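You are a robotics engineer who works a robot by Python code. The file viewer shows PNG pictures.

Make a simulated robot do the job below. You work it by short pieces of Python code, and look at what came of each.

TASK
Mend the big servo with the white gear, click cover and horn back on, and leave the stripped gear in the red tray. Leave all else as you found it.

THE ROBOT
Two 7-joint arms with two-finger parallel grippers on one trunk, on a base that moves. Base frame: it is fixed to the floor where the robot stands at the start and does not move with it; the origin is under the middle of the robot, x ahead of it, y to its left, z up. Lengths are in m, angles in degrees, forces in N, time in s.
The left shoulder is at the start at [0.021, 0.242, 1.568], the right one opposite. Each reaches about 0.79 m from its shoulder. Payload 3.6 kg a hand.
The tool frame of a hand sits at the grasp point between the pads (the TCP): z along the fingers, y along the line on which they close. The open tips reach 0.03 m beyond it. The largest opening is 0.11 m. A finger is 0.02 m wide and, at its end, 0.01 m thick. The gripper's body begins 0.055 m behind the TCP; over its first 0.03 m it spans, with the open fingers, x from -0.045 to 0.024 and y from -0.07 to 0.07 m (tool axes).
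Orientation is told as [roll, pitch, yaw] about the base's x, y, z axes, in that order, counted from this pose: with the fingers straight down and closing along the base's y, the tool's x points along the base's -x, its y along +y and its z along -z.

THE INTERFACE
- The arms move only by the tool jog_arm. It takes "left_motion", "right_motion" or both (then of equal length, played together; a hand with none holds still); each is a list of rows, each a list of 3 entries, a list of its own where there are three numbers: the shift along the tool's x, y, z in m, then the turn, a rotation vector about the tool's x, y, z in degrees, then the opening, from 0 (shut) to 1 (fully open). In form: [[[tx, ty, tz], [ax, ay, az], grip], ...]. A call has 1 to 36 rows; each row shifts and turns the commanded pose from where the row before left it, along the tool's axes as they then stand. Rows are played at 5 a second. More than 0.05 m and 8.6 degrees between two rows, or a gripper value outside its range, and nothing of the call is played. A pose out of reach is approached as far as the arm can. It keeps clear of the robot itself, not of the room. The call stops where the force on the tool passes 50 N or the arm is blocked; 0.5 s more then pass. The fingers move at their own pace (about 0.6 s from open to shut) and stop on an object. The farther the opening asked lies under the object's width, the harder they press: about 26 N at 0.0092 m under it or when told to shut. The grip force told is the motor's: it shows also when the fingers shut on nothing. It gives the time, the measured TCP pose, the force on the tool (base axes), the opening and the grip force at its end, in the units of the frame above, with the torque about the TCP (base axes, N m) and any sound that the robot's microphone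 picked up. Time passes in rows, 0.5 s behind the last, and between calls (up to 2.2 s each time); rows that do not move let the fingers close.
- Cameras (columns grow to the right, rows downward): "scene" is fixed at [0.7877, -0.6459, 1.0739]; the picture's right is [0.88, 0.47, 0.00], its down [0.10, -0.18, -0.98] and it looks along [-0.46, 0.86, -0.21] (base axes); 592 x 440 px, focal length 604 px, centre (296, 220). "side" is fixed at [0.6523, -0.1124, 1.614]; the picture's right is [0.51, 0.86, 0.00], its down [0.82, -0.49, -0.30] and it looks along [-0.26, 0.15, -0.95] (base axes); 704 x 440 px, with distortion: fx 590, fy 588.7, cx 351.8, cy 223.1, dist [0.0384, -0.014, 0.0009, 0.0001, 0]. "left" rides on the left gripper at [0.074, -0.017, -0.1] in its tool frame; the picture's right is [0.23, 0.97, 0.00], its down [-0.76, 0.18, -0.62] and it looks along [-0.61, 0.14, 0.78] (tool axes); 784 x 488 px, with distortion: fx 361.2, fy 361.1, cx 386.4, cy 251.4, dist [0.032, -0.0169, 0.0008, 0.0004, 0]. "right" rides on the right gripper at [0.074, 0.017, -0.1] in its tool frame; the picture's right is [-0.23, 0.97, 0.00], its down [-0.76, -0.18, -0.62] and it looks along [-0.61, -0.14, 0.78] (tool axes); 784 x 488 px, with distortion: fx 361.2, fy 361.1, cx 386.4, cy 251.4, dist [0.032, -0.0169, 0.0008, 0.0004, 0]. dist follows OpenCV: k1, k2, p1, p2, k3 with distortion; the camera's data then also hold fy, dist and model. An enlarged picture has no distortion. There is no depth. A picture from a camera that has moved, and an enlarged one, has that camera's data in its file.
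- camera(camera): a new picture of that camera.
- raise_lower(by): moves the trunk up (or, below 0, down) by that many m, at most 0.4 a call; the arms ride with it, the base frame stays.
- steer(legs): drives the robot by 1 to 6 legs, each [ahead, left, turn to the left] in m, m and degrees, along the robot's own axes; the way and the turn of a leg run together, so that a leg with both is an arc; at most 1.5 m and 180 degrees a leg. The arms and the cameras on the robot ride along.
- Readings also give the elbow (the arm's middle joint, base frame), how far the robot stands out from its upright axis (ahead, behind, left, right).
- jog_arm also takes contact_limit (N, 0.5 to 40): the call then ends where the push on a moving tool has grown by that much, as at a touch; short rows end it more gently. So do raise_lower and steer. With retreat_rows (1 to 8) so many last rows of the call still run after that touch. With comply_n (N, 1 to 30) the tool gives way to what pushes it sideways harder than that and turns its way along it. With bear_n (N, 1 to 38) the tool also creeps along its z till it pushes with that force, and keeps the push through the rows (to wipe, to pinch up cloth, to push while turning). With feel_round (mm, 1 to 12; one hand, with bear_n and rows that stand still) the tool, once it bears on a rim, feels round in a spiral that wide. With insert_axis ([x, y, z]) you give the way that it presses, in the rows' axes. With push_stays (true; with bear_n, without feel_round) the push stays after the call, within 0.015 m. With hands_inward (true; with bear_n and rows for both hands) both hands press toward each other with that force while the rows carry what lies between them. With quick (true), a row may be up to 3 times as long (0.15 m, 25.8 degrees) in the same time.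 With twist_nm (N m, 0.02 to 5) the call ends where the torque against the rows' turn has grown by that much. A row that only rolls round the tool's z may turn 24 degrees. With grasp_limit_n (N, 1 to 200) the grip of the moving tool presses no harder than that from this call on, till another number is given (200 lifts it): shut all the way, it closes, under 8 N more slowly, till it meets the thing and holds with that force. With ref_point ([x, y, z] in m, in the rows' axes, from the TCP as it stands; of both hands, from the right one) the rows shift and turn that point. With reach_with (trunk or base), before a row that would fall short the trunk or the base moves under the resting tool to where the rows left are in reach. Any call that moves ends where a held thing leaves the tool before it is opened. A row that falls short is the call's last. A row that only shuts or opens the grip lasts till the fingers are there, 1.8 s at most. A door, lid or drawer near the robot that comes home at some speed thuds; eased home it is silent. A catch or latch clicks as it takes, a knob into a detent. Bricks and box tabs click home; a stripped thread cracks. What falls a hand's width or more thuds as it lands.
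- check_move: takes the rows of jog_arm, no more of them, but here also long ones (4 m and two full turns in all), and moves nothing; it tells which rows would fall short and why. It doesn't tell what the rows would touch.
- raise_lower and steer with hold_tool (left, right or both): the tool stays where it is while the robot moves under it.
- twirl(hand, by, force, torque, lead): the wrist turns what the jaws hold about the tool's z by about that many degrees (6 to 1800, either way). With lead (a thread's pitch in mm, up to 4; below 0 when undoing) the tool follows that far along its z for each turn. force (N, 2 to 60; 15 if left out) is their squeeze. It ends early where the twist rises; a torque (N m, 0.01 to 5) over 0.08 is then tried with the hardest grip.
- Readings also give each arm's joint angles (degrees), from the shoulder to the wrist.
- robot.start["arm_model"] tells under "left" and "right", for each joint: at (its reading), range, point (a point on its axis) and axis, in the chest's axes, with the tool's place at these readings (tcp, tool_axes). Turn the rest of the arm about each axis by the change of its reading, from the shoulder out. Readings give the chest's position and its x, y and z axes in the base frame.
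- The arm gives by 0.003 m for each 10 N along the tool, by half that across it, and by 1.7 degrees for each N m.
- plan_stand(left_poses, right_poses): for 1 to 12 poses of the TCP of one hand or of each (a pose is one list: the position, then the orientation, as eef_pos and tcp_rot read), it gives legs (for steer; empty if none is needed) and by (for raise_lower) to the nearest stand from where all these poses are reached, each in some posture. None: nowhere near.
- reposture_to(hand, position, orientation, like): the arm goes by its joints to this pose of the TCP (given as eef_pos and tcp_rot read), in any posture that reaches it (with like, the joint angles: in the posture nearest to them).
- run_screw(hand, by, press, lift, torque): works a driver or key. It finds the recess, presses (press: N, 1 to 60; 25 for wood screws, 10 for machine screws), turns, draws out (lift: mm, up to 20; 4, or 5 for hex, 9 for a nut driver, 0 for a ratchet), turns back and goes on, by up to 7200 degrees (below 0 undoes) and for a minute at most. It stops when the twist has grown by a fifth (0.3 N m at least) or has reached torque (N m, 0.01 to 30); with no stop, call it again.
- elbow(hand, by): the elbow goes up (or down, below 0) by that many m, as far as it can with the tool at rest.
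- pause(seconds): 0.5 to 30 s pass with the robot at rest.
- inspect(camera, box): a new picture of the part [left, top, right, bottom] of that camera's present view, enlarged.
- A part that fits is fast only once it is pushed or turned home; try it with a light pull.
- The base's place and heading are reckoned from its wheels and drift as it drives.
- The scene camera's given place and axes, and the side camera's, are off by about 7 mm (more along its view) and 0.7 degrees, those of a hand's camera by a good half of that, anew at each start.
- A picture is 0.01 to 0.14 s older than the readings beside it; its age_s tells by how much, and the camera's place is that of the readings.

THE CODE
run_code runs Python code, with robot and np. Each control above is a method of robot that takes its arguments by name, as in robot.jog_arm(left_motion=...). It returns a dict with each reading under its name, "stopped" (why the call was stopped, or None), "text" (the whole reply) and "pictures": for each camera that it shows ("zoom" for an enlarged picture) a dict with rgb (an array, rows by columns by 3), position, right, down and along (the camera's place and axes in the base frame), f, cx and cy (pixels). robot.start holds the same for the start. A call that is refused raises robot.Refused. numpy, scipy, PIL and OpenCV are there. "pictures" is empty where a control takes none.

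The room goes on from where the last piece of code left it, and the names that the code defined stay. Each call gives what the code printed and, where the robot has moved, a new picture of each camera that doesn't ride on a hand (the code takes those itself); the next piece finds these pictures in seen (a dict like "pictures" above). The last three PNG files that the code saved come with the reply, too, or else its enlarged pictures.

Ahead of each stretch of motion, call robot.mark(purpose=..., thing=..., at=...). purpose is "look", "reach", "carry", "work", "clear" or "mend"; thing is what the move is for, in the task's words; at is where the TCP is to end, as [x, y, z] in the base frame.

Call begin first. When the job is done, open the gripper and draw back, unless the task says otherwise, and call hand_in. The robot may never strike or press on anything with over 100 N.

Request:
begin()

```text
The code runs in /workdir/runs/start0.
clock: 0.0
left_eef_pos: [0.3825, 0.1508, 1.0163]
left_tcp_rot: [0.0, 0.0, 0.1]
left_ft_force: [0.6, 0.3, 0.5]
left_ft_torque: [0.03, -0.03, -0.02]
left_gripper_width: 0.11
left_grasp_force: 0.0
left_joint angles: [10.7, -5.1, -10.3, 72.1, 27.9, -100.4, 42.4]
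left_elbow: [0.107, 0.2123, 1.2648]
right_eef_pos: [0.3614, -0.1987, 1.0562]
right_tcp_rot: [0.1, -0.1, 0.0]
right_ft_force: [-0.8, -0.2, -0.2]
right_ft_torque: [-0.04, 0.01, -0.03]
right_gripper_width: 0.11
right_grasp_force: 0.1
right_joint angles: [35.8, 35.8, -73.7, 88.9, 71.6, -85.9, 78.6]
right_elbow: [0.1818, -0.4014, 1.3533]
trunk travel left (down, up): [-0.681, 0.083]
robot x, y, heading: [0.0003, 0.0005, -0.2]
stands out: [0.442, 0.304, 0.3, 0.475]
chest position: [-0.0004, -0.0003, 1.5673]
chest axes: [[1.0, 0.0, -0.002], [0.0, 1.0, 0.0001], [0.002, -0.0001, 1.0]]
at 0 s; pictures: scene, side
```

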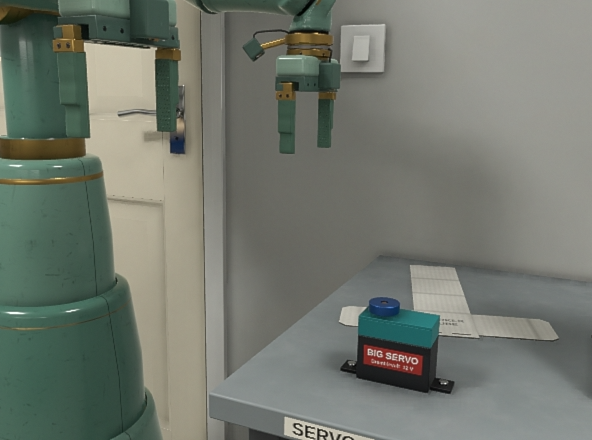

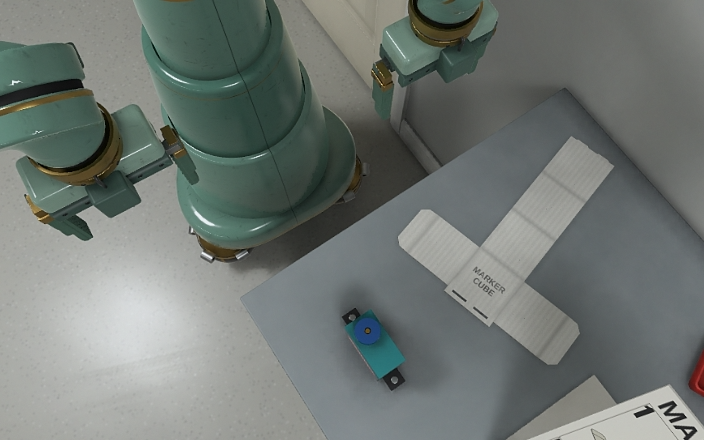

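```python
from PIL import Image
import json
print(robot.start.keys())
print(robot.start['text'])
for k,v in robot.start['pictures'].items():
    print(k,{a:b for a,b in v.items() if a!='rgb'})
def sv(p,name): Image.fromarray(np.asarray(p['rgb']).astype(np.uint8)).save(name)
for c in ['left','right']:
    r=robot.camera(camera=c)
    p=r['pictures'][c]
    print({a:b for a,b in p.items() if a!='rgb'})
    sv(p,c+'.png')
r=robot.inspect(camera='scene',box=[330,280,470,400]); sv(r['pictures']['zoom'],'z.png')
print(robot.start['arm_model'])
```

```text
dict_keys(['stopped', 'text', 'clock', 'left_eef_pos', 'left_tcp_rot', 'left_ft_force', 'left_ft_torque', 'left_gripper_width', 'left_grasp_force', 'left_joint angles', 'left_elbow', 'right_eef_pos', 'right_tcp_rot', 'right_ft_force', 'right_ft_torque', 'right_gripper_width', 'right_grasp_force', 'right_joint angles', 'right_elbow', 'trunk travel left (down, up)', 'robot x, y, heading', 'stands out', 'chest position', 'chest axes', 'pictures', 'arm_model'])
clock: 0.0
left_eef_pos: [0.3825, 0.1508, 1.0163]
left_tcp_rot: [0.0, 0.0, 0.1]
left_ft_force: [0.6, 0.3, 0.5]
left_ft_torque: [0.03, -0.03, -0.02]
left_gripper_width: 0.11
left_grasp_force: 0.0
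left_joint angles: [10.7, -5.1, -10.3, 72.1, 27.9, -100.4, 42.4]
left_elbow: [0.107, 0.2123, 1.2648]
right_eef_pos: [0.3614, -0.1987, 1.0562]
right_tcp_rot: [0.1, -0.1, 0.0]
right_ft_force: [-0.8, -0.2, -0.2]
right_ft_torque: [-0.04, 0.01, -0.03]
right_gripper_width: 0.11
right_grasp_force: 0.1
right_joint angles: [35.8, 35.8, -73.7, 88.9, 71.6, -85.9, 78.6]
right_elbow: [0.1818, -0.4014, 1.3533]
trunk travel left (down, up): [-0.681, 0.083]
robot x, y, heading: [0.0003, 0.0005, -0.2]
stands out: [0.442, 0.304, 0.3, 0.475]
chest position: [-0.0004, -0.0003, 1.5673]
chest axes: [[1.0, 0.0, -0.002], [0.0, 1.0, 0.0001], [0.002, -0.0001, 1.0]]
scene {'position': array([ 0.7877, -0.6459,  1.0739]), 'right': array([0.8816, 0.472 , 0.    ]), 'down': array([ 0.0969, -0.181 , -0.9787]), 'along': array([-0.462 ,  0.8628, -0.2053]), 'f': 604.4, 'cx': 296.0, 'cy': 220.0, 'age_s': 0.084}
right {'position': array([ 0.2886, -0.1808,  1.1564]), 'right': array([ 0.2244,  0.9745, -0.    ]), 'down': array([ 0.7618, -0.1754,  0.6236]), 'along': array([ 0.6077, -0.1399, -0.7817]), 'f': 361.2, 'cx': 386.4, 'cy': 251.4, 'fy': 361.1, 'dist': array([ 0.032 , -0.0169,  0.0008,  0.0004,  0.    ]), 'model': 'radial', 'age_s': 0.099}
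left {'position': array([0.3097, 0.133 , 1.1164]), 'right': array([-2.268e-01,  9.739e-01,  1.000e-04]), 'down': array([0.7629, 0.1775, 0.6217]), 'along': array([ 0.6056,  0.1411, -0.7832]), 'f': 361.2, 'cx': 386.4, 'cy': 251.4, 'fy': 361.1, 'dist': array([ 0.032 , -0.0169,  0.0008,  0.0004,  0.    ]), 'model': 'radial', 'age_s': 0.088}
side {'position': array([ 0.6523, -0.1124,  1.614 ]), 'right': array([0.5141, 0.8577, 0.    ]), 'down': array([ 0.8185, -0.4905, -0.2991]), 'along': array([-0.2566,  0.1538, -0.9542]), 'f': 590.0, 'cx': 351.8, 'cy': 223.1, 'fy': 588.7, 'dist': array([ 0.0384, -0.014 ,  0.0009,  0.0001,  0.    ]), 'model': 'radial', 'age_s': 0.076}
{'position': array([0.3097, 0.133 , 1.1164]), 'right': array([-2.268e-01,  9.739e-01,  1.000e-04]), 'down': array([0.7629, 0.1775, 0.6217]), 'along': array([ 0.6056,  0.1411, -0.7832]), 'f': 361.2, 'cx': 386.4, 'cy': 251.4, 'fy': 361.1, 'dist': array([ 0.032 , -0.0169,  0.0008,  0.0004,  0.    ]), 'model': 'radial', 'age_s': 0.088}
{'position': array([ 0.2886, -0.1808,  1.1564]), 'right': array([ 0.2244,  0.9745, -0.    ]), 'down': array([ 0.7618, -0.1754,  0.6236]), 'along': array([ 0.6077, -0.1399, -0.7817]), 'f': 361.2, 'cx': 386.4, 'cy': 251.4, 'fy': 361.1, 'dist': array([ 0.032 , -0.0169,  0.0008,  0.0004,  0.    ]), 'model': 'radial', 'age_s': 0.099}
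{'left': {'at': [10.67, -5.11, -10.32, 72.1, 27.91, -100.44, 42.44], 'range': [[-66.0, 170.0], [-23.0, 147.0], [-147.0, 147.0], [2.0, 144.0], [-164.0, 164.0], [-164.0, 164.0], [-172.0, 172.0]], 'point': [[0.0195, 0.1738, 0.0002], [0.0195, 0.2418, 0.0002], [0.0368, 0.2335, -0.0914], [0.1052, 0.2088, -0.2994], [0.1915, 0.1898, -0.3386], [0.3822, 0.1511, -0.3607], [0.3823, 0.1511, -0.4157]], 'axis': [[0.0, -1.0, 0.0001], [0.9827, 0.0, 0.1854], [-0.1847, 0.0892, 0.9787], [-0.1922, -0.9799, 0.053], [-0.9739, 0.1971, 0.1124], [-0.5853, -0.639, 0.499], [-0.0019, 0.0, 1.0]], 'slides': [False, False, False, False, False, False, False], 'tcp': [0.3826, 0.1511, -0.5507], 'tool_axes': [[-1.0, 0.0, -0.0019], [0.0, 1.0, 0.0], [0.0019, 0.0, -1.0]]}, 'right': {'at': [35.76, 35.77, -73.68, 88.95, 71.56, -85.89, 78.62], 'range': [[-66.0, 170.0], [-23.0, 147.0], [-147.0, 147.0], [2.0, 144.0], [-164.0, 164.0], [-164.0, 164.0], [-172.0, 172.0]], 'point': [[0.0195, -0.1736, 0.0003], [0.0195, -0.2416, 0.0003], [0.0639, -0.2963, -0.0613], [0.1837, -0.4013, -0.2136], [0.2493, -0.348, -0.2605], [0.3599, -0.1976, -0.3199], [0.36, -0.1977, -0.3749]], 'axis': [[0.0, -1.0, 0.0001], [-0.8113, 0.0, -0.5846], [0.4743, -0.5846, -0.6582], [0.6826, -0.228, 0.6944], [0.5646, 0.7678, -0.3029], [0.8505, -0.1703, -0.4976], [0.0029, -0.0009, -1.0]], 'slides': [False, False, False, False, False, False, False], 'tcp': [0.3604, -0.1978, -0.5099], 'tool_axes': [[-1.0, -0.0011, -0.0029], [-0.0011, 1.0, -0.0009], [0.0029, -0.0009, -1.0]]}}
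at 0 s; pictures: left.png, right.png, z.png
```

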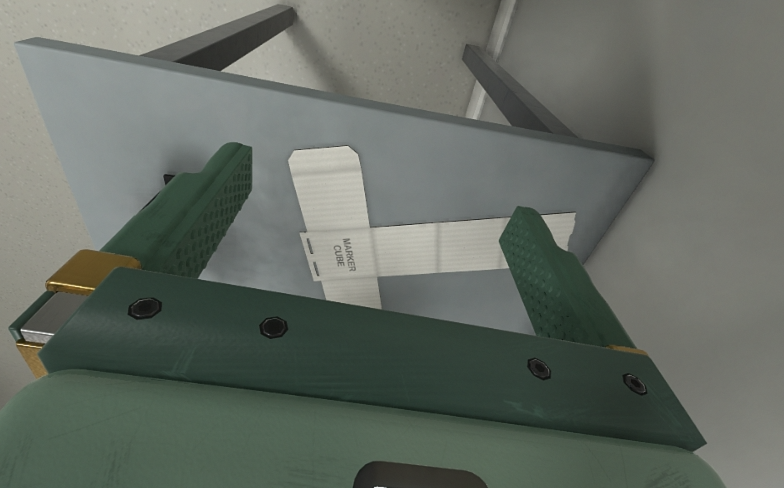

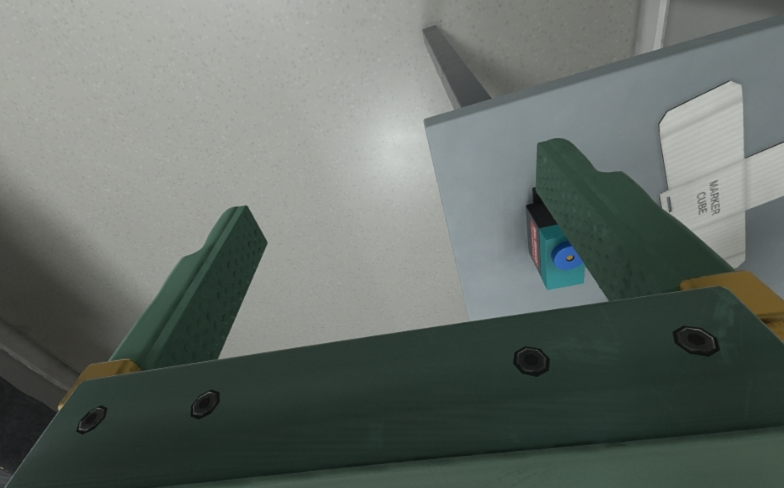

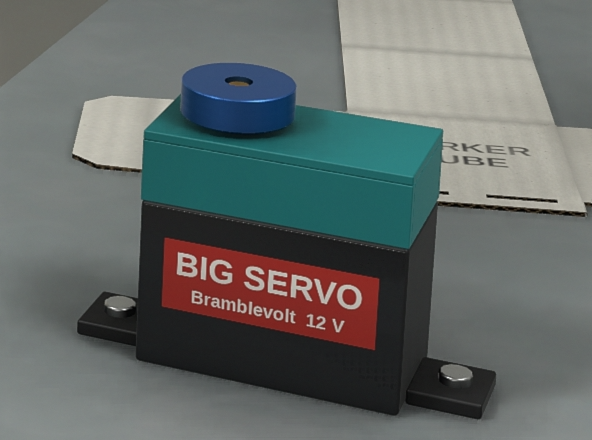

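```python
r=robot.inspect(camera='side',box=[484,300,704,440]); sv(r['pictures']['zoom'],'z1.png')
r=robot.inspect(camera='side',box=[300,295,450,400]); sv(r['pictures']['zoom'],'z2.png')
print({a:b for a,b in r['pictures']['zoom'].items() if a!='rgb'})
r=robot.inspect(camera='scene',box=[200,220,592,440]); sv(r['pictures']['zoom'],'z3.png')
```

```text
{'position': array([ 0.6523, -0.1124,  1.614 ]), 'right': array([0.5141, 0.8577, 0.    ]), 'down': array([ 0.8185, -0.4905, -0.2991]), 'along': array([-0.2566,  0.1538, -0.9542]), 'f': 2490.2, 'cx': 254.2, 'cy': -303.7, 'age_s': 0.076}
at 0 s; pictures: z1.png, z2.png, z3.png
```

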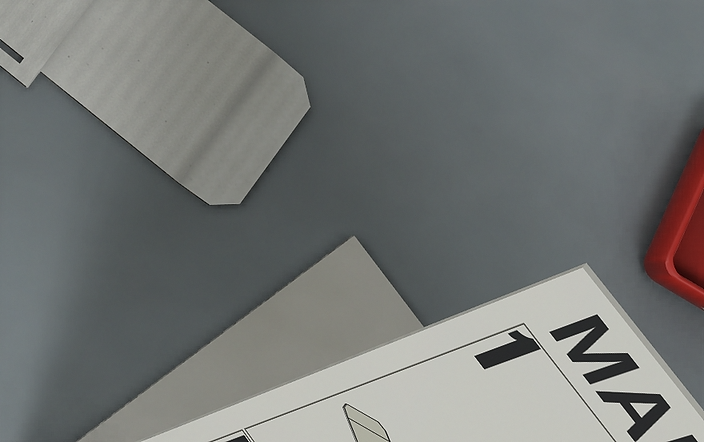

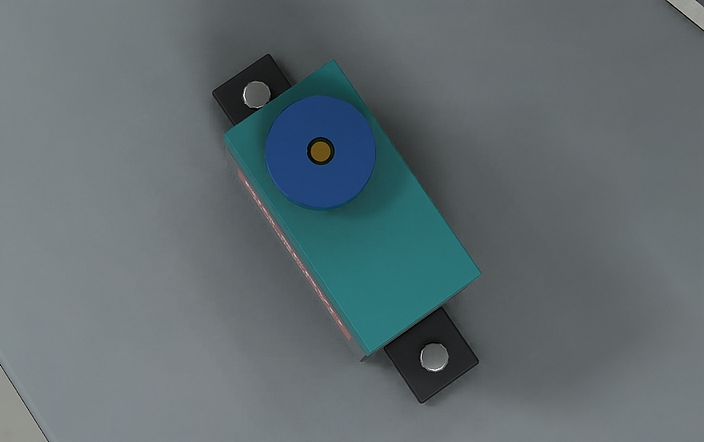

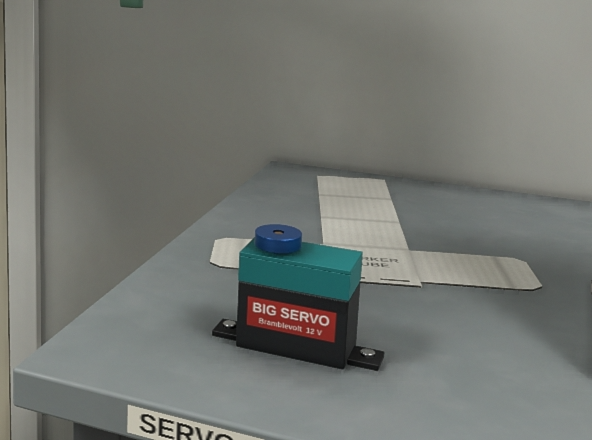

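```python
import cv2
from scipy.spatial.transform import Rotation as Rot
def ray(p,u,v):
    fx=p['f']; fy=p.get('fy',fx)
    if 'dist' in p and p['dist'] is not None:
        K=np.array([[fx,0,p['cx']],[0,fy,p['cy']],[0,0,1.]])
        x,y=cv2.undistortPoints(np.array([[[u,v]]],float),K,np.array(p['dist'],float))[0,0]
    else:
        x=(u-p['cx'])/fx; y=(v-p['cy'])/fy
    d=np.array(p['along'])+x*np.array(p['right'])+y*np.array(p['down'])
    return np.array(p['position'],float),d/np.linalg.norm(d)
def onz(p,u,v,z):
    o,d=ray(p,u,v); return o+d*(z-o[2])/d[2]
def onplane(p,u,v,ax,val):
    o,d=ray(p,u,v); return o+d*(val-o[ax])/d[ax]
def tri(*rs):
    A=np.zeros((3,3));b=np.zeros(3)
    for o,d in rs:
        M=np.eye(3)-np.outer(d,d);A+=M;b+=M@o
    x=np.linalg.solve(A,b)
    return x,[float(np.linalg.norm(np.cross(x-o,d))) for o,d in rs]
def proj(p,X):
    X=np.atleast_2d(np.array(X,float))-np.array(p['position'])
    x=X@np.array(p['right'])/(X@np.array(p['along']));y=X@np.array(p['down'])/(X@np.array(p['along']))
    if p.get('dist') is not None:
        k1,k2,p1,p2,k3=p['dist'];r2=x*x+y*y;s=1+k1*r2+k2*r2*r2
        x,y=x*s+2*p1*x*y+p2*(r2+2*x*x),y*s+p1*(r2+2*y*y)+2*p2*x*y
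    return np.stack([p['cx']+p['f']*x,p['cy']+p.get('fy',p['f'])*y],1).squeeze()
np.set_printoptions(precision=4,suppress=True)
P=robot.start['pictures']
print('corner near right',tri(ray(P['scene'],209,393),ray(P['side'],241,298),ray(P['right'],425,125),ray(P['left'],16,42)))
print('corner near left',tri(ray(P['scene'],381,255),ray(P['side'],566,88),ray(P['left'],654,160)))
print('horn',tri(ray(P['scene'],384.5,302),ray(P['side'],367.6,330.6),ray(P['right'],570,258)))
print('horn',tri(ray(P['scene'],384.5,302),ray(P['side'],367.6,330.6)))
r=robot.inspect(camera='scene',box=[210,370,400,440]); sv(r['pictures']['zoom'],'z1.png')
r=robot.inspect(camera='right',box=[380,0,784,330]); sv(r['pictures']['zoom'],'z2.png')
r=robot.inspect(camera='scene',box=[480,250,592,440]); sv(r['pictures']['zoom'],'z3.png')
```

```text
corner near right (array([ 0.4339, -0.17  ,  0.76  ]), [0.006129210427370351, 0.004397836859347724, 0.0008310527272414996, 0.004924859859823712])
corner near left (array([0.4018, 0.4355, 0.7661]), [0.005012691572775849, 0.004488883725615167, 0.0010945341800344956])
horn (array([ 0.5789, -0.0453,  0.8511]), [0.002762455317265514, 0.002781851364127675, 0.002336902935797095])
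horn (array([ 0.5792, -0.0471,  0.8509]), [0.002376428080092754, 0.002376428080092918])
at 0 s; pictures: z1.png, z2.png, z3.png
```

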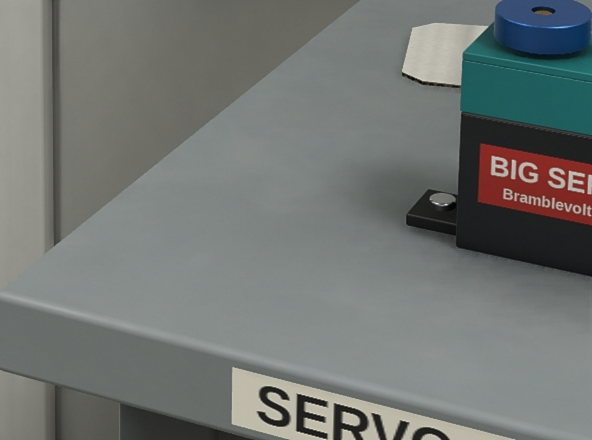

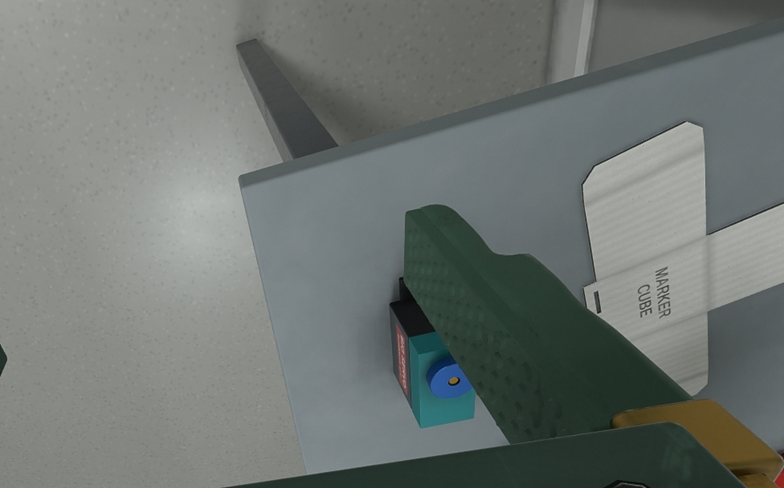

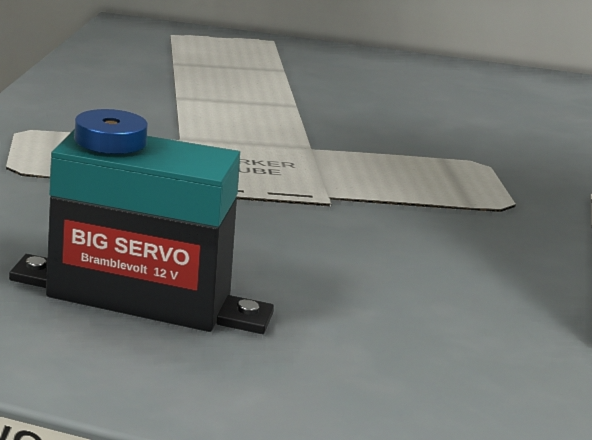

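```python
S=P['side']
for n,(u,v,z) in dict(tray=(688,386,0.775),tray2=(704,342,0.775),base=(595,374,0.765),base2=(508,440,0.765),cardtop=(668,384,1.0),cardtop2=(668,384,1.1),edge=(328,440,.76),backedge=(704,240,.76),cardb1=(422,209,.76),cb2=(398,240,.76),cb3=(447,291,.76),cb4=(490,326,.76),cb5=(552,365,.76),cb6=(580,330,.76),cb7=(572,136,.76),cb8=(614,165,.76)).items():
    print(n,onz(S,u,v,z))
r=robot.inspect(camera='right',box=[700,240,784,340]); sv(r['pictures']['zoom'],'z1.png')
r=robot.inspect(camera='left',box=[0,240,200,440]); sv(r['pictures']['zoom'],'z2.png')
r=robot.inspect(camera='side',box=[520,360,704,440]); sv(r['pictures']['zoom'],'z3.png')
```

```text
tray [0.8594 0.2945 0.775 ]
tray2 [0.8254 0.3523 0.775 ]
base [0.7852 0.2006 0.765 ]
base2 [0.794  0.0472 0.765 ]
cardtop [0.7925 0.1698 1.    ]
cardtop2 [0.7696 0.1238 1.1   ]
edge [ 0.6704 -0.1608  0.76  ]
backedge [0.7141 0.4607 0.76  ]
cardb1 [0.4584 0.1289 0.76  ]
cb2 [0.4812 0.0711 0.76  ]
cb3 [0.5836 0.091  0.76  ]
cb4 [0.6573 0.1156 0.76  ]
cb5 [0.746  0.1586 0.76  ]
cb6 [0.7272 0.2221 0.76  ]
cb7 [0.4775 0.3984 0.76  ]
cb8 [0.5506 0.4235 0.76  ]
at 0 s; pictures: z1.png, z2.png, z3.png
```

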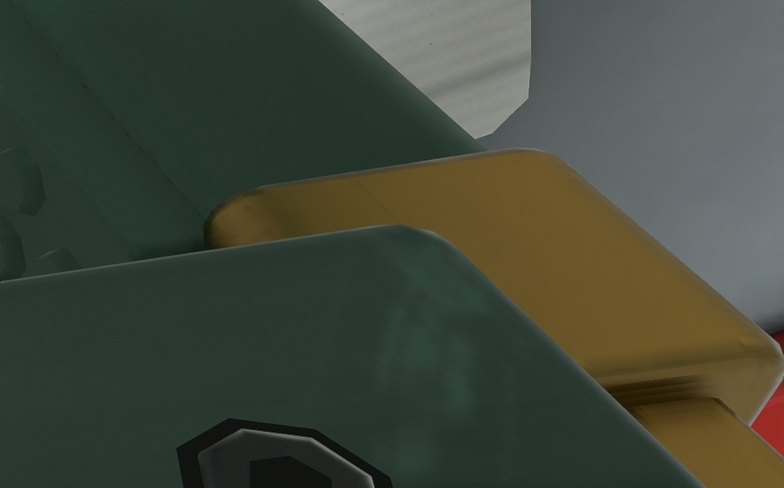

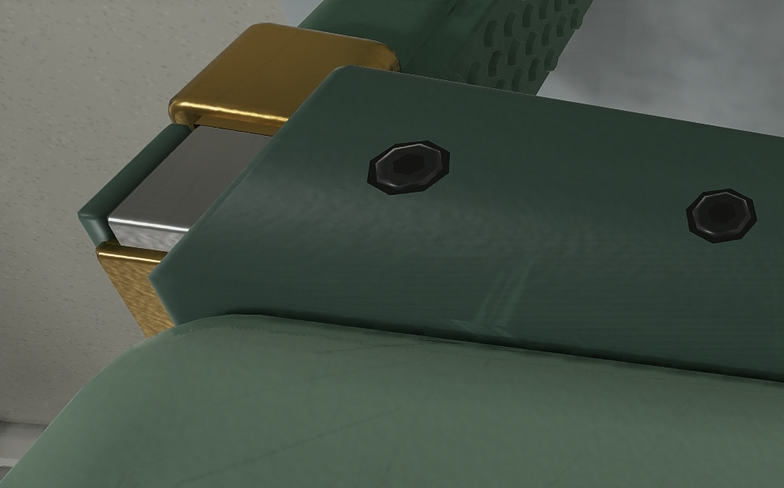

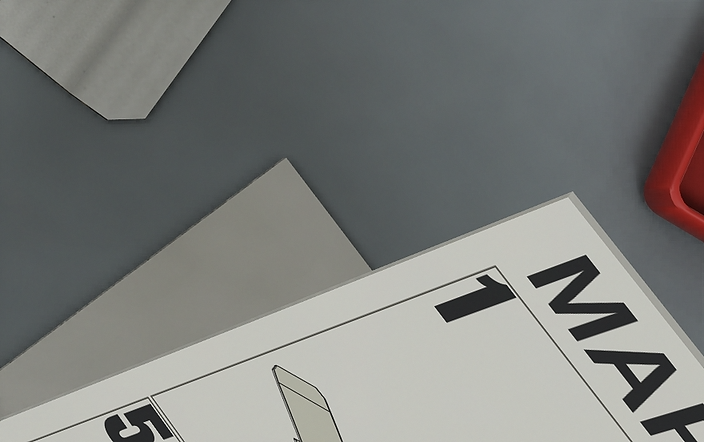

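```python
from scipy.spatial.transform import Slerp
R0=np.diag([-1.,1,-1])
def RR(rpy): return Rot.from_euler('xyz',rpy,degrees=True).as_matrix()@R0
def rpy_of(R): return Rot.from_matrix(R@R0.T).as_euler('xyz',degrees=True)
last=dict(robot.start)
grip={'left':1.0,'right':1.0}
def pose(h): return np.array(last[h+'_eef_pos'],float),RR(last[h+'_tcp_rot'])
def upd(r,show=True,h=None):
    for k,v in r.items():
        if k!='pictures': last[k]=v
    if show:
        print('t',r.get('clock'),'stopped:',r['stopped'])
        for hh in ([h] if h else ['left','right']):
            print(' ',hh,r[hh+'_eef_pos'],r[hh+'_tcp_rot'],'F',r[hh+'_ft_force'],'T',r[hh+'_ft_torque'],'w',r[hh+'_gripper_width'],'g',r[hh+'_grasp_force'])
        known=set(robot.start.keys())
        for k,v in r.items():
            if k not in known: print('  ',k,':',v)
    return r
def rows_from(poses,grips,p0,R0_):
    rows=[];p=p0;R=R0_
    for (q,Q),g in zip(poses,grips):
        t=R.T@(q-p); a=Rot.from_matrix(R.T@Q).as_rotvec(degrees=True)
        rows.append([[float(x) for x in t],[float(x) for x in a],float(np.clip(g,0,1))]); p=q;R=Q
    return rows
def path(h,wps,step=0.035,astep=7.0,blend=0.04,start=None,n=None,ease=True):
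    """wps: list of (pos, rpy or R or None, grip or None); corners are rounded; returns rows"""
    p0,Ra=start if start is not None else pose(h)
    Ps=[p0];Rs=[Ra];Gs=[grip[h]]
    for w in wps:
        Ps.append(np.array(w[0],float))
        o=w[1] if len(w)>1 else None
        Rs.append(Rs[-1] if o is None else (RR(o) if np.ndim(o)==1 else np.array(o)))
        g=w[2] if len(w)>2 else None
        Gs.append(Gs[-1] if g is None else g)
    Ps=np.array(Ps)
    L=[max(np.linalg.norm(Ps[i+1]-Ps[i])/step,np.degrees(Rot.from_matrix(Rs[i].T@Rs[i+1]).magnitude())/astep,1e-3) for i in range(len(Ps)-1)]
    s=np.concatenate([[0],np.cumsum(L)])
    sl=Slerp(s,Rot.from_matrix(np.array(Rs)))
    lin=lambda u:np.array([np.interp(u,s,Ps[:,k]) for k in range(3)])
    def at(u):
        for i in range(1,len(Ps)-1):
            la=np.linalg.norm(Ps[i]-Ps[i-1]);lb=np.linalg.norm(Ps[i+1]-Ps[i])
            if la<1e-6 or lb<1e-6 or blend<=0: continue
            a=min(blend/la,0.5)*L[i-1];b=min(blend/lb,0.5)*L[i]
            if s[i]-a<u<s[i]+b:
                t=(u-s[i]+a)/(a+b)
                return (1-t)**2*lin(s[i]-a)+2*t*(1-t)*Ps[i]+t*t*lin(s[i]+b)
        return lin(u)
    N=n or int(np.ceil(s[-1]))+(1 if ease and s[-1]>1.5 else 0)
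    while True:
        w=np.ones(N)
        if ease and N>=3: w[0]=w[-1]=0.5
        us=np.minimum(np.cumsum(w)/w.sum()*s[-1],s[-1])
        rows=rows_from([(at(u),sl(u).as_matrix()) for u in us],[np.interp(u,s,Gs) for u in us],p0,Ra)
        if n or (max(np.linalg.norm(r[0]) for r in rows)<0.0495 and max(np.linalg.norm(r[1]) for r in rows)<8.5): return rows
        N+=1
def jog(h,rows,show=True,**kw):
    r=robot.jog_arm(**{h+'_motion':rows},**kw)
    if r['stopped'] is None: grip[h]=rows[-1][2]
    return upd(r,show,h)
def chk(h,rows): print(robot.check_move(**{h+'_motion':rows})['text'])
def still(g,n=1): return [[[0,0,0],[0,0,0],g] for _ in range(n)]
def cam(c,name=None):
    p=robot.camera(camera=c)['pictures'][c]
    if name: sv(p,name)
    return p
def zoom(c,box,name=None):
    p=robot.inspect(camera=c,box=[int(round(b)) for b in box])['pictures']['zoom']
    if name: sv(p,name)
    return p
rows=path('right',[([0.52,-0.2,1.14],[0,-42,0])])
chk('right',rows)
robot.mark(purpose='look',thing='white gear and red tray',at=[0.52,-0.2,1.14])
r=jog('right',rows)
print(r['text'], r['pictures'].keys())
L1=cam('right','right.png')
```

```text
every row is in reach
t 1.9 stopped: None
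  right [0.522, -0.1993, 1.1399] [-0.3, -41.9, 0.2] F [0.4, -0.7, 0.0] T [-0.01, 0.01, 0.0] w 0.11 g 0.1
   right joints allow a turn about the tool's z of : [150.0, -310.0]
clock: 1.9
left_eef_pos: [0.3829, 0.1507, 1.0159]
left_tcp_rot: [0.0, 0.0, 0.1]
left_ft_force: [-0.3, 0.3, -0.8]
left_ft_torque: [0.0, -0.01, -0.01]
left_gripper_width: 0.11
left_grasp_force: 0.1
left_joint angles: [10.8, -5.1, -10.4, 71.7, 27.8, -100.1, 42.4]
left_elbow: [0.1077, 0.2106, 1.2663]
right_eef_pos: [0.522, -0.1993, 1.1399]
right_tcp_rot: [-0.3, -41.9, 0.2]
right_ft_force: [0.4, -0.7, 0.0]
right_ft_torque: [-0.01, 0.01, 0.0]
right_gripper_width: 0.11
right_grasp_force: 0.1
right_joint angles: [38.5, 34.4, -68.8, 88.0, 27.7, -64.5, 83.9]
right_elbow: [0.1983, -0.3941, 1.3599]
right joints allow a turn about the tool's z of: [150.0, -310.0]
trunk travel left (down, up): [-0.681, 0.083]
robot x, y, heading: [0.0003, 0.0005, -0.2]
stands out: [0.549, 0.304, 0.3, 0.471]
chest position: [0.0015, 0.0, 1.5684]
chest axes: [[1.0, 0.0, -0.0021], [0.0, 1.0, 0.0001], [0.0021, -0.0001, 1.0]] dict_keys([])
at 2 s; pictures: scene, side, right.png
```

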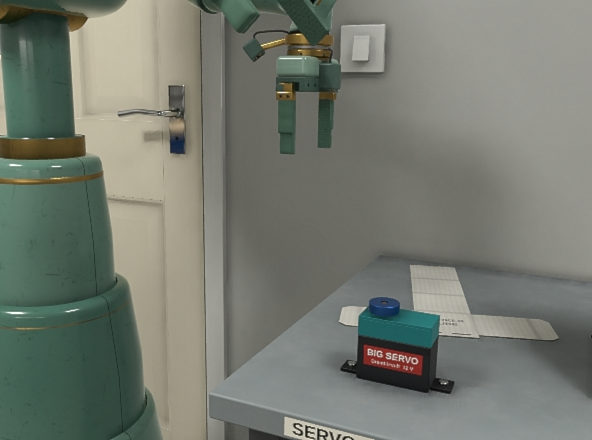

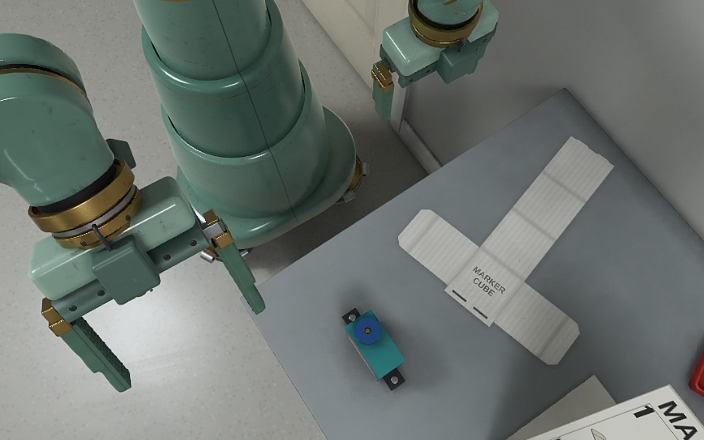

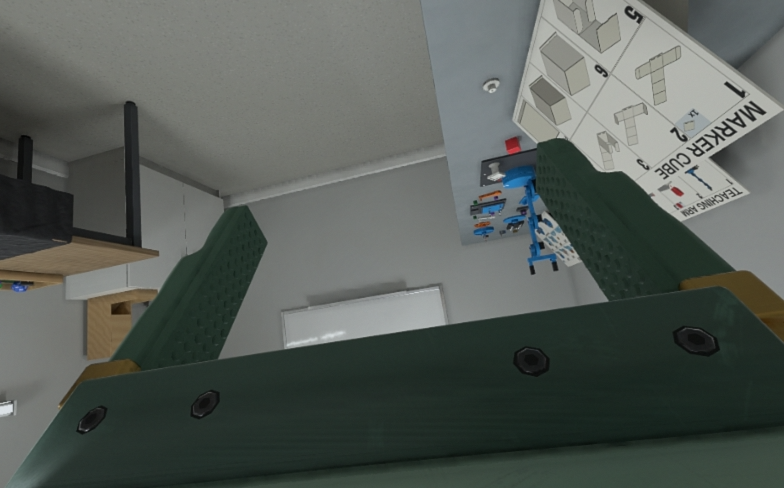

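```python
def svr(p,name): Image.fromarray(np.asarray(p['rgb']).astype(np.uint8)[::-1,::-1]).save(name)
Zg=zoom('right',[461,67,521,105],'z1.png')
Z2=zoom('right',[420,120,640,280]); svr(Z2,'z2.png')
Z3=zoom('right',[400,0,784,240]); svr(Z3,'z3.png')
print(onz(L1,491,86,0.77), onz(L1,512,146,0.78), onz(L1,494,175,0.78), onz(L1,462,245,0.76),onz(L1,421,0,0.76), onz(L1,513,121,0.77), onz(L1,541,0,0.77))
print('floor',onz(L1,131,103,0),onz(L1,25,136,0),onz(L1,222,194,0),onz(L1,440,147,0))
```

```text
[ 1.0525 -0.0344  0.77  ] [1.3314 0.0476 0.78  ] [1.5288 0.025  0.78  ] [ 2.895  -0.0268  0.76  ] [ 0.8299 -0.1484  0.76  ] [1.2139 0.0325 0.77  ] [0.8743 0.0134 0.77  ]
floor [ 1.7665 -1.4814  0.    ] [ 1.7982 -2.1236  0.    ] [ 2.9543 -1.8144  0.    ] [ 2.954  -0.0477  0.    ]
at 2 s; pictures: z1.png, z2.png, z3.png
```

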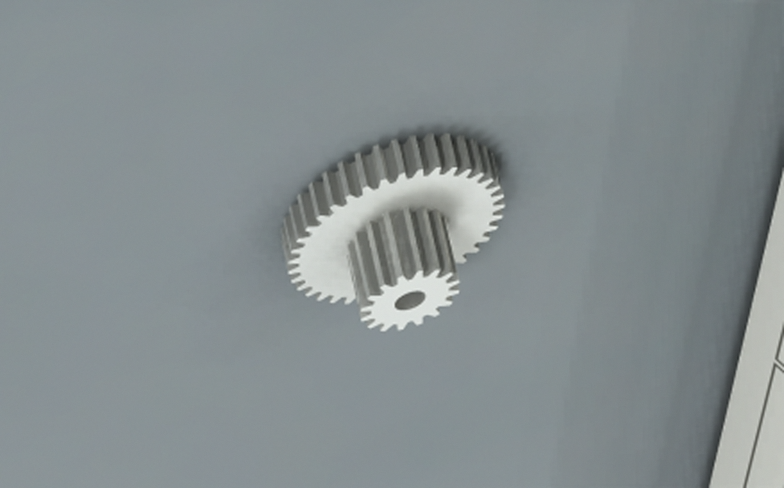

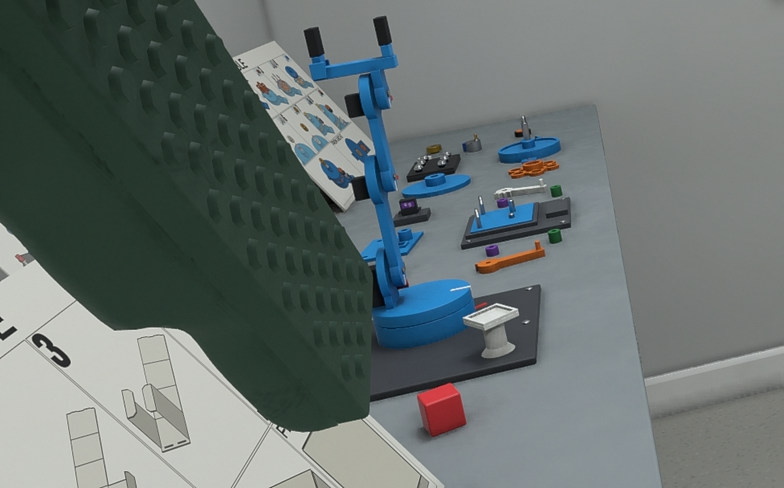

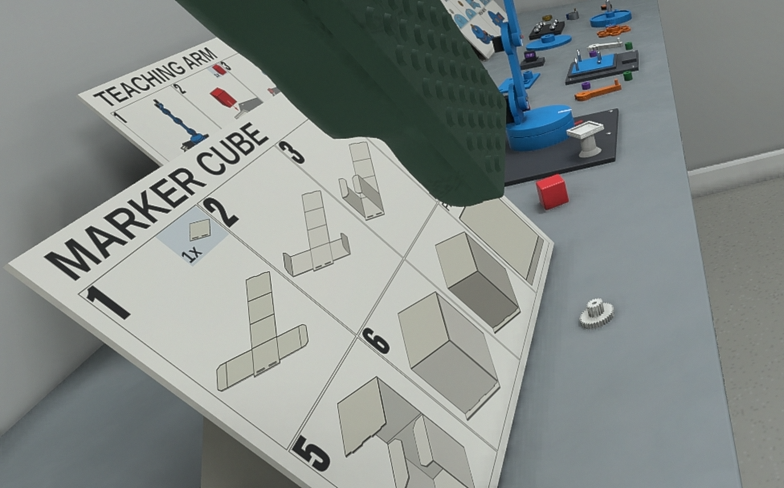

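```python
print('card top-left',tri(ray(S,668,384),ray(L1,783,113)))
print('leg foot R',tri(ray(P['right'],430,29),ray(P['left'],287,10)),onz(P['right'],423,30,0),onz(P['right'],436,26,0))
print('leg foot L',onz(P['left'],470,46,0))
for n,(u,v,z) in dict(wR=(222,252,.07),wR2=(205,258,.07),wR3=(245,255,.07),wL=(360,180,.07),wL2=(367,165,.07),wL3=(350,198,.07),front=(300,222,.15),fr2=(300,222,.22),lobeR=(200,238,.2),lobeL=(355,150,.2)).items(): print(n,onz(S,u,v,z))
C=P['scene']
for u,v in [(62,100),(86,148),(102,170),(116,275),(128,290),(145,385),(152,400),(161,438)]:
    o,d=ray(C,u,v); t=-(o[:2]@d[:2])/(d[:2]@d[:2]); q=o+t*d; print('trunk r',np.hypot(*q[:2]).round(3),'z',q[2].round(3))
print('table edge',onz(L1,421,0,.76),onz(L1,436,90,.76),onz(L1,445,146,.76))
Z=zoom('side',[140,80,420,280],'z1.png')
ZS=zoom('side',[325,298,435,398],'z2.png')
ZC=zoom('scene',[335,290,460,400],'z3.png')
```

```text
card top-left (array([0.7847, 0.1575, 1.0299]), [0.0017446373053405264, 0.0017446373053405582])
leg foot R (array([ 0.4617, -0.0964, -0.0177]), [0.002173005738368252, 0.002173005738368303]) [ 0.4549 -0.1166  0.    ] [ 0.4538 -0.0807  0.    ]
leg foot L [0.431  0.3932 0.    ]
wR [ 0.1273 -0.2057  0.07  ]
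wR2 [ 0.1187 -0.2523  0.07  ]
wR3 [ 0.1666 -0.1566  0.07  ]
wL [0.1399 0.2215 0.07  ]
wL2 [0.1111 0.2621 0.07  ]
wL3 [0.1717 0.1698 0.07  ]
front [0.1867 0.0095 0.15  ]
fr2 [0.209  0.0037 0.22  ]
lobeR [ 0.1113 -0.2281  0.2   ]
lobeL [0.1043 0.2258 0.2   ]
trunk r 0.03 z 1.064
trunk r 0.06 z 0.989
trunk r 0.082 z 0.953
trunk r 0.093 z 0.777
trunk r 0.111 z 0.749
trunk r 0.13 z 0.575
trunk r 0.14 z 0.545
trunk r 0.153 z 0.47
table edge [ 0.8299 -0.1484  0.76  ] [ 1.0384 -0.136   0.76  ] [ 1.288  -0.1221  0.76  ]
at 2 s; pictures: z1.png, z2.png, z3.png
```

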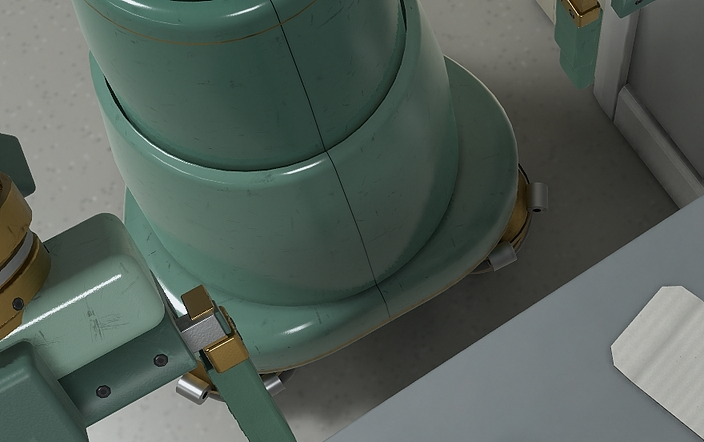

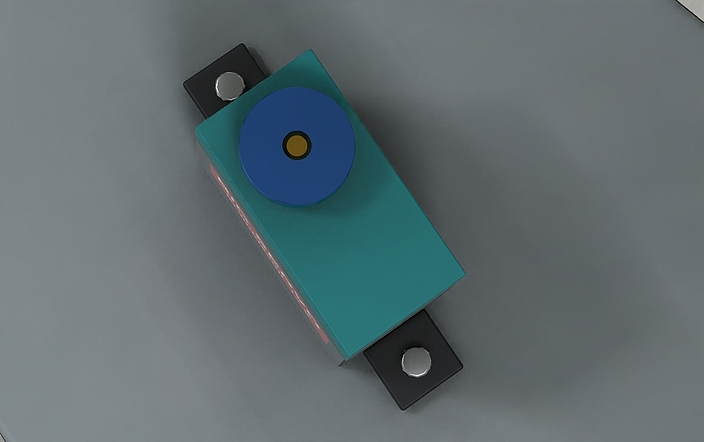

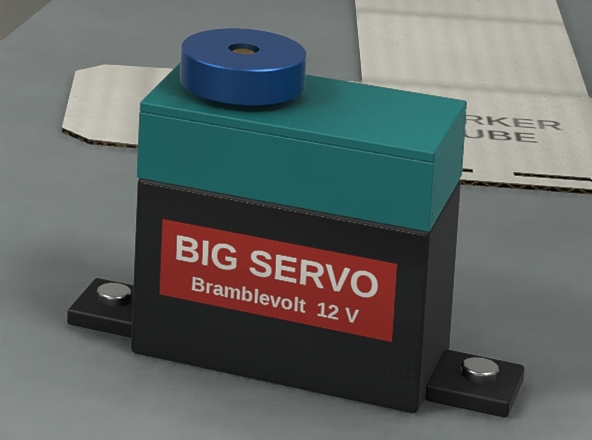

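```python
pts={'c_nl':((311,49.5),None),'c_nf':((195.5,127.5),(140.5,100.5)),'c_ff':((348,357),(435,152.5)),'c_fb':((466,272),(467.5,100)),'horn':((297,145.5),(243,48)),'bolt1':((230,86),(113.5,290)),'bolt2':((416.5,361),(479.5,366)),'earc1':((183,84),(67.5,308)),'earc2':((403,409.5),(510,404)),'earc3':((463.5,366.5),(524.5,366))}
for k,(a,b) in pts.items():
    if b: print(k,tri(ray(ZS,*a),ray(ZC,*b)))
cs=np.array([onz(ZS,*pts[k][0],0.84) for k in ['c_nl','c_nf','c_ff','c_fb']]);print(cs,cs.mean(0))
for i in range(4):
    d=cs[(i+1)%4]-cs[i];print(np.linalg.norm(d),np.degrees(np.arctan2(d[1],d[0])))
print('horn dia',np.linalg.norm(onz(ZS,239,146,.851)-onz(ZS,355,146,.851)))
AM=robot.start['arm_model']
def fk(h,q):
    m=AM[h];T=np.eye(4);pts=[]
    for i in range(7):
        a=np.array(m['axis'][i]);p=np.array(m['point'][i])
        pts.append((T@np.r_[p,1])[:3])
        Rj=Rot.from_rotvec(a/np.linalg.norm(a)*np.radians(q[i]-m['at'][i])).as_matrix()
        Tj=np.eye(4);Tj[:3,:3]=Rj;Tj[:3,3]=p-Rj@p;T=T@Tj
    return (T@np.r_[m['tcp'],1])[:3],T[:3,:3]@np.array(m['tool_axes']).T,np.array(pts)
p,R,J=fk('right',last['right_joint angles']);Cx=np.array(last['chest axes']).T
print(Cx@p+last['chest position'],rpy_of(Cx@R),np.linalg.norm(J[3]-J[1]),np.linalg.norm(J[5]-J[3]))
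for e in (2,10,20,30,40,50,60):
    q=list(AM['right']['at']);q[3]=e;J=fk('right',q)[2];print(e,np.linalg.norm(J[5]-J[1]))
print(robot.plan_stand(right_poses=[[0.58,-0.047,0.87,0,0,3],[1.05,-0.035,0.795,0,0,3]])['text'])
print(robot.plan_stand(left_poses=[[0.885,0.355,0.8,0,-20,0]])['text'])
```

```text
c_nf (array([ 0.5584, -0.0693,  0.8394]), [0.0025277732974981443, 0.00252777329749805])
c_ff (array([ 0.6373, -0.0648,  0.8382]), [0.0021269438812324447, 0.0021269438812325852])
c_fb (array([ 0.6346, -0.0229,  0.8379]), [0.0021818710027438886, 0.002181871002743975])
horn (array([ 0.5792, -0.0473,  0.851 ]), [0.0025838555020958167, 0.002583855502095659])
bolt1 (array([ 0.5442, -0.0495,  0.7731]), [0.003216806743697187, 0.0032168067436973325])
bolt2 (array([ 0.6474, -0.0432,  0.7716]), [0.003001216970354062, 0.0030012169703541])
earc1 (array([ 0.5356, -0.062 ,  0.7709]), [0.0032670379918654795, 0.0032670379918655727])
earc2 (array([ 0.658 , -0.0541,  0.7683]), [0.002548458265223324, 0.002548458265223076])
earc3 (array([ 0.6565, -0.0311,  0.7685]), [0.0028534345121321515, 0.0028534345121321875])
[[ 0.5587 -0.0273  0.84  ]
 [ 0.5608 -0.0685  0.84  ]
 [ 0.6394 -0.0644  0.84  ]
 [ 0.6367 -0.0226  0.84  ]] [ 0.5989 -0.0457  0.84  ]
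0.041170403995504375 -87.01850294277617
0.07869606858515467 2.9905129333786085
0.041865756777385146 93.69547163162417
0.07817755749646807 -176.5021833724659
horn dia 0.03353809357652051
[ 0.521  -0.1979  1.1406] [ -0.3954 -41.9386   0.1838] 0.31339904350001613 0.28955285619216237
2 0.6010422105583171
10 0.6029210385025421
20 0.6011456561256836
30 0.5948024499101974
40 0.5839399313980697
50 0.5686411992605396
60 0.5490233466423466
legs: [[0.6, -0.375, 0.0], [0.0, 0.0, 60.0]]
by: -0.4
legs: [[0.225, 0.075, 0.0]]
by: -0.5
at 2 s; pictures: scene, side
```

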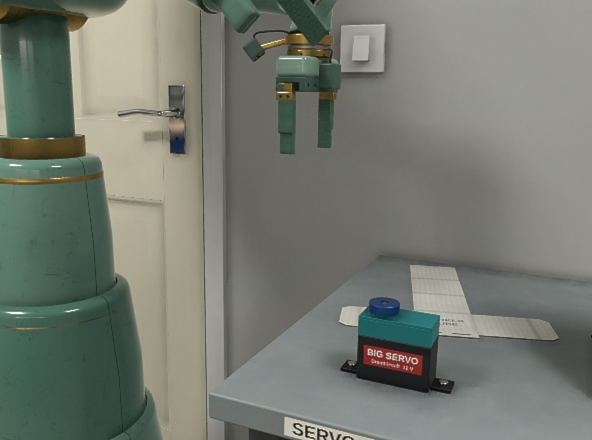

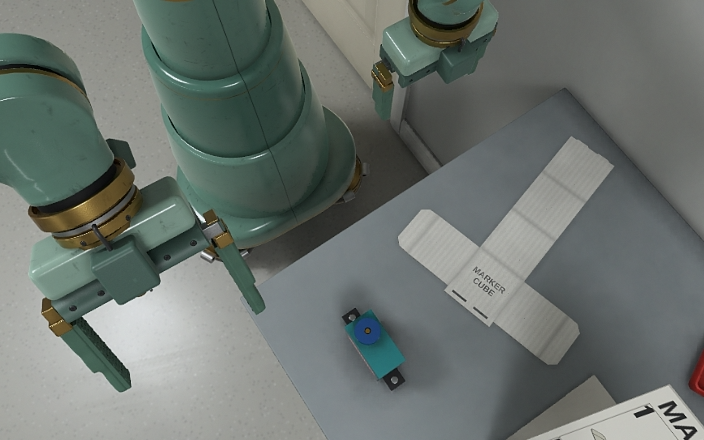

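```python
robot.mark(purpose='reach',thing='horn',at=[0.579,-0.047,0.872])
r=upd(robot.steer(legs=[[0.116,-0.718,85]]))
print(r['robot x, y, heading'])
if r['stopped'] is None:
    r=upd(robot.raise_lower(by=-0.29,hold_tool='both'))
print(r['text'])
L2=cam('right','right.png');LL2=cam('left','left.png')
st2=dict(last)
```

```text
t 7.4 stopped: None
  left [0.4169, -0.0318, 1.0164] [0.1, 0.0, 81.8] F [0.4, 0.3, -0.8] T [0.02, 0.0, 0.0] w 0.11 g 0.1
  right [0.7818, 0.0546, 1.1396] [-0.4, -42.0, 82.1] F [0.0, 0.2, -0.5] T [0.01, 0.0, 0.01] w 0.11 g 0.0
   cut short : leg 1
[0.5153, -0.4323, 81.9]
t 9.0 stopped: None
  left [0.4171, -0.0317, 1.0166] [0.1, 0.0, 81.8] F [-0.4, -0.2, -0.2] T [0.01, 0.01, -0.01] w 0.11 g 0.1
  right [0.7819, 0.0553, 1.1412] [-0.4, -42.0, 82.1] F [0.1, 0.6, 0.4] T [0.01, 0.03, 0.03] w 0.11 g 0.1
   left hand out of reach, approached as far as the arm can : row 1
clock: 9.0
left_eef_pos: [0.4171, -0.0317, 1.0166]
left_tcp_rot: [0.1, 0.0, 81.8]
left_ft_force: [-0.4, -0.2, -0.2]
left_ft_torque: [0.01, 0.01, -0.01]
left_gripper_width: 0.11
left_grasp_force: 0.1
left_joint angles: [9.3, -5.0, -11.0, 86.9, 37.5, -119.4, 51.9]
left_elbow: [0.3189, -0.3033, 1.2007]
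left hand out of reach, approached as far as the arm can: row 1
right_eef_pos: [0.7819, 0.0553, 1.1412]
right_tcp_rot: [-0.4, -42.0, 82.1]
right_ft_force: [0.1, 0.6, 0.4]
right_ft_torque: [0.01, 0.03, 0.03]
right_gripper_width: 0.11
right_grasp_force: 0.1
right_joint angles: [42.0, 38.3, -65.7, 99.2, 37.3, -76.1, 84.7]
right_elbow: [0.9545, -0.2881, 1.3179]
trunk travel left (down, up): [-0.616, 0.148]
robot x, y, heading: [0.5151, -0.4323, 81.9]
stands out: [0.548, 0.305, 0.302, 0.489]
chest position: [0.5114, -0.4298, 1.5028]
chest axes: [[0.143, 0.9897, -0.0057], [-0.9897, 0.143, 0.0], [0.0008, 0.0056, 1.0]]
at 9 s; pictures: scene, side, right.png, left.png
```

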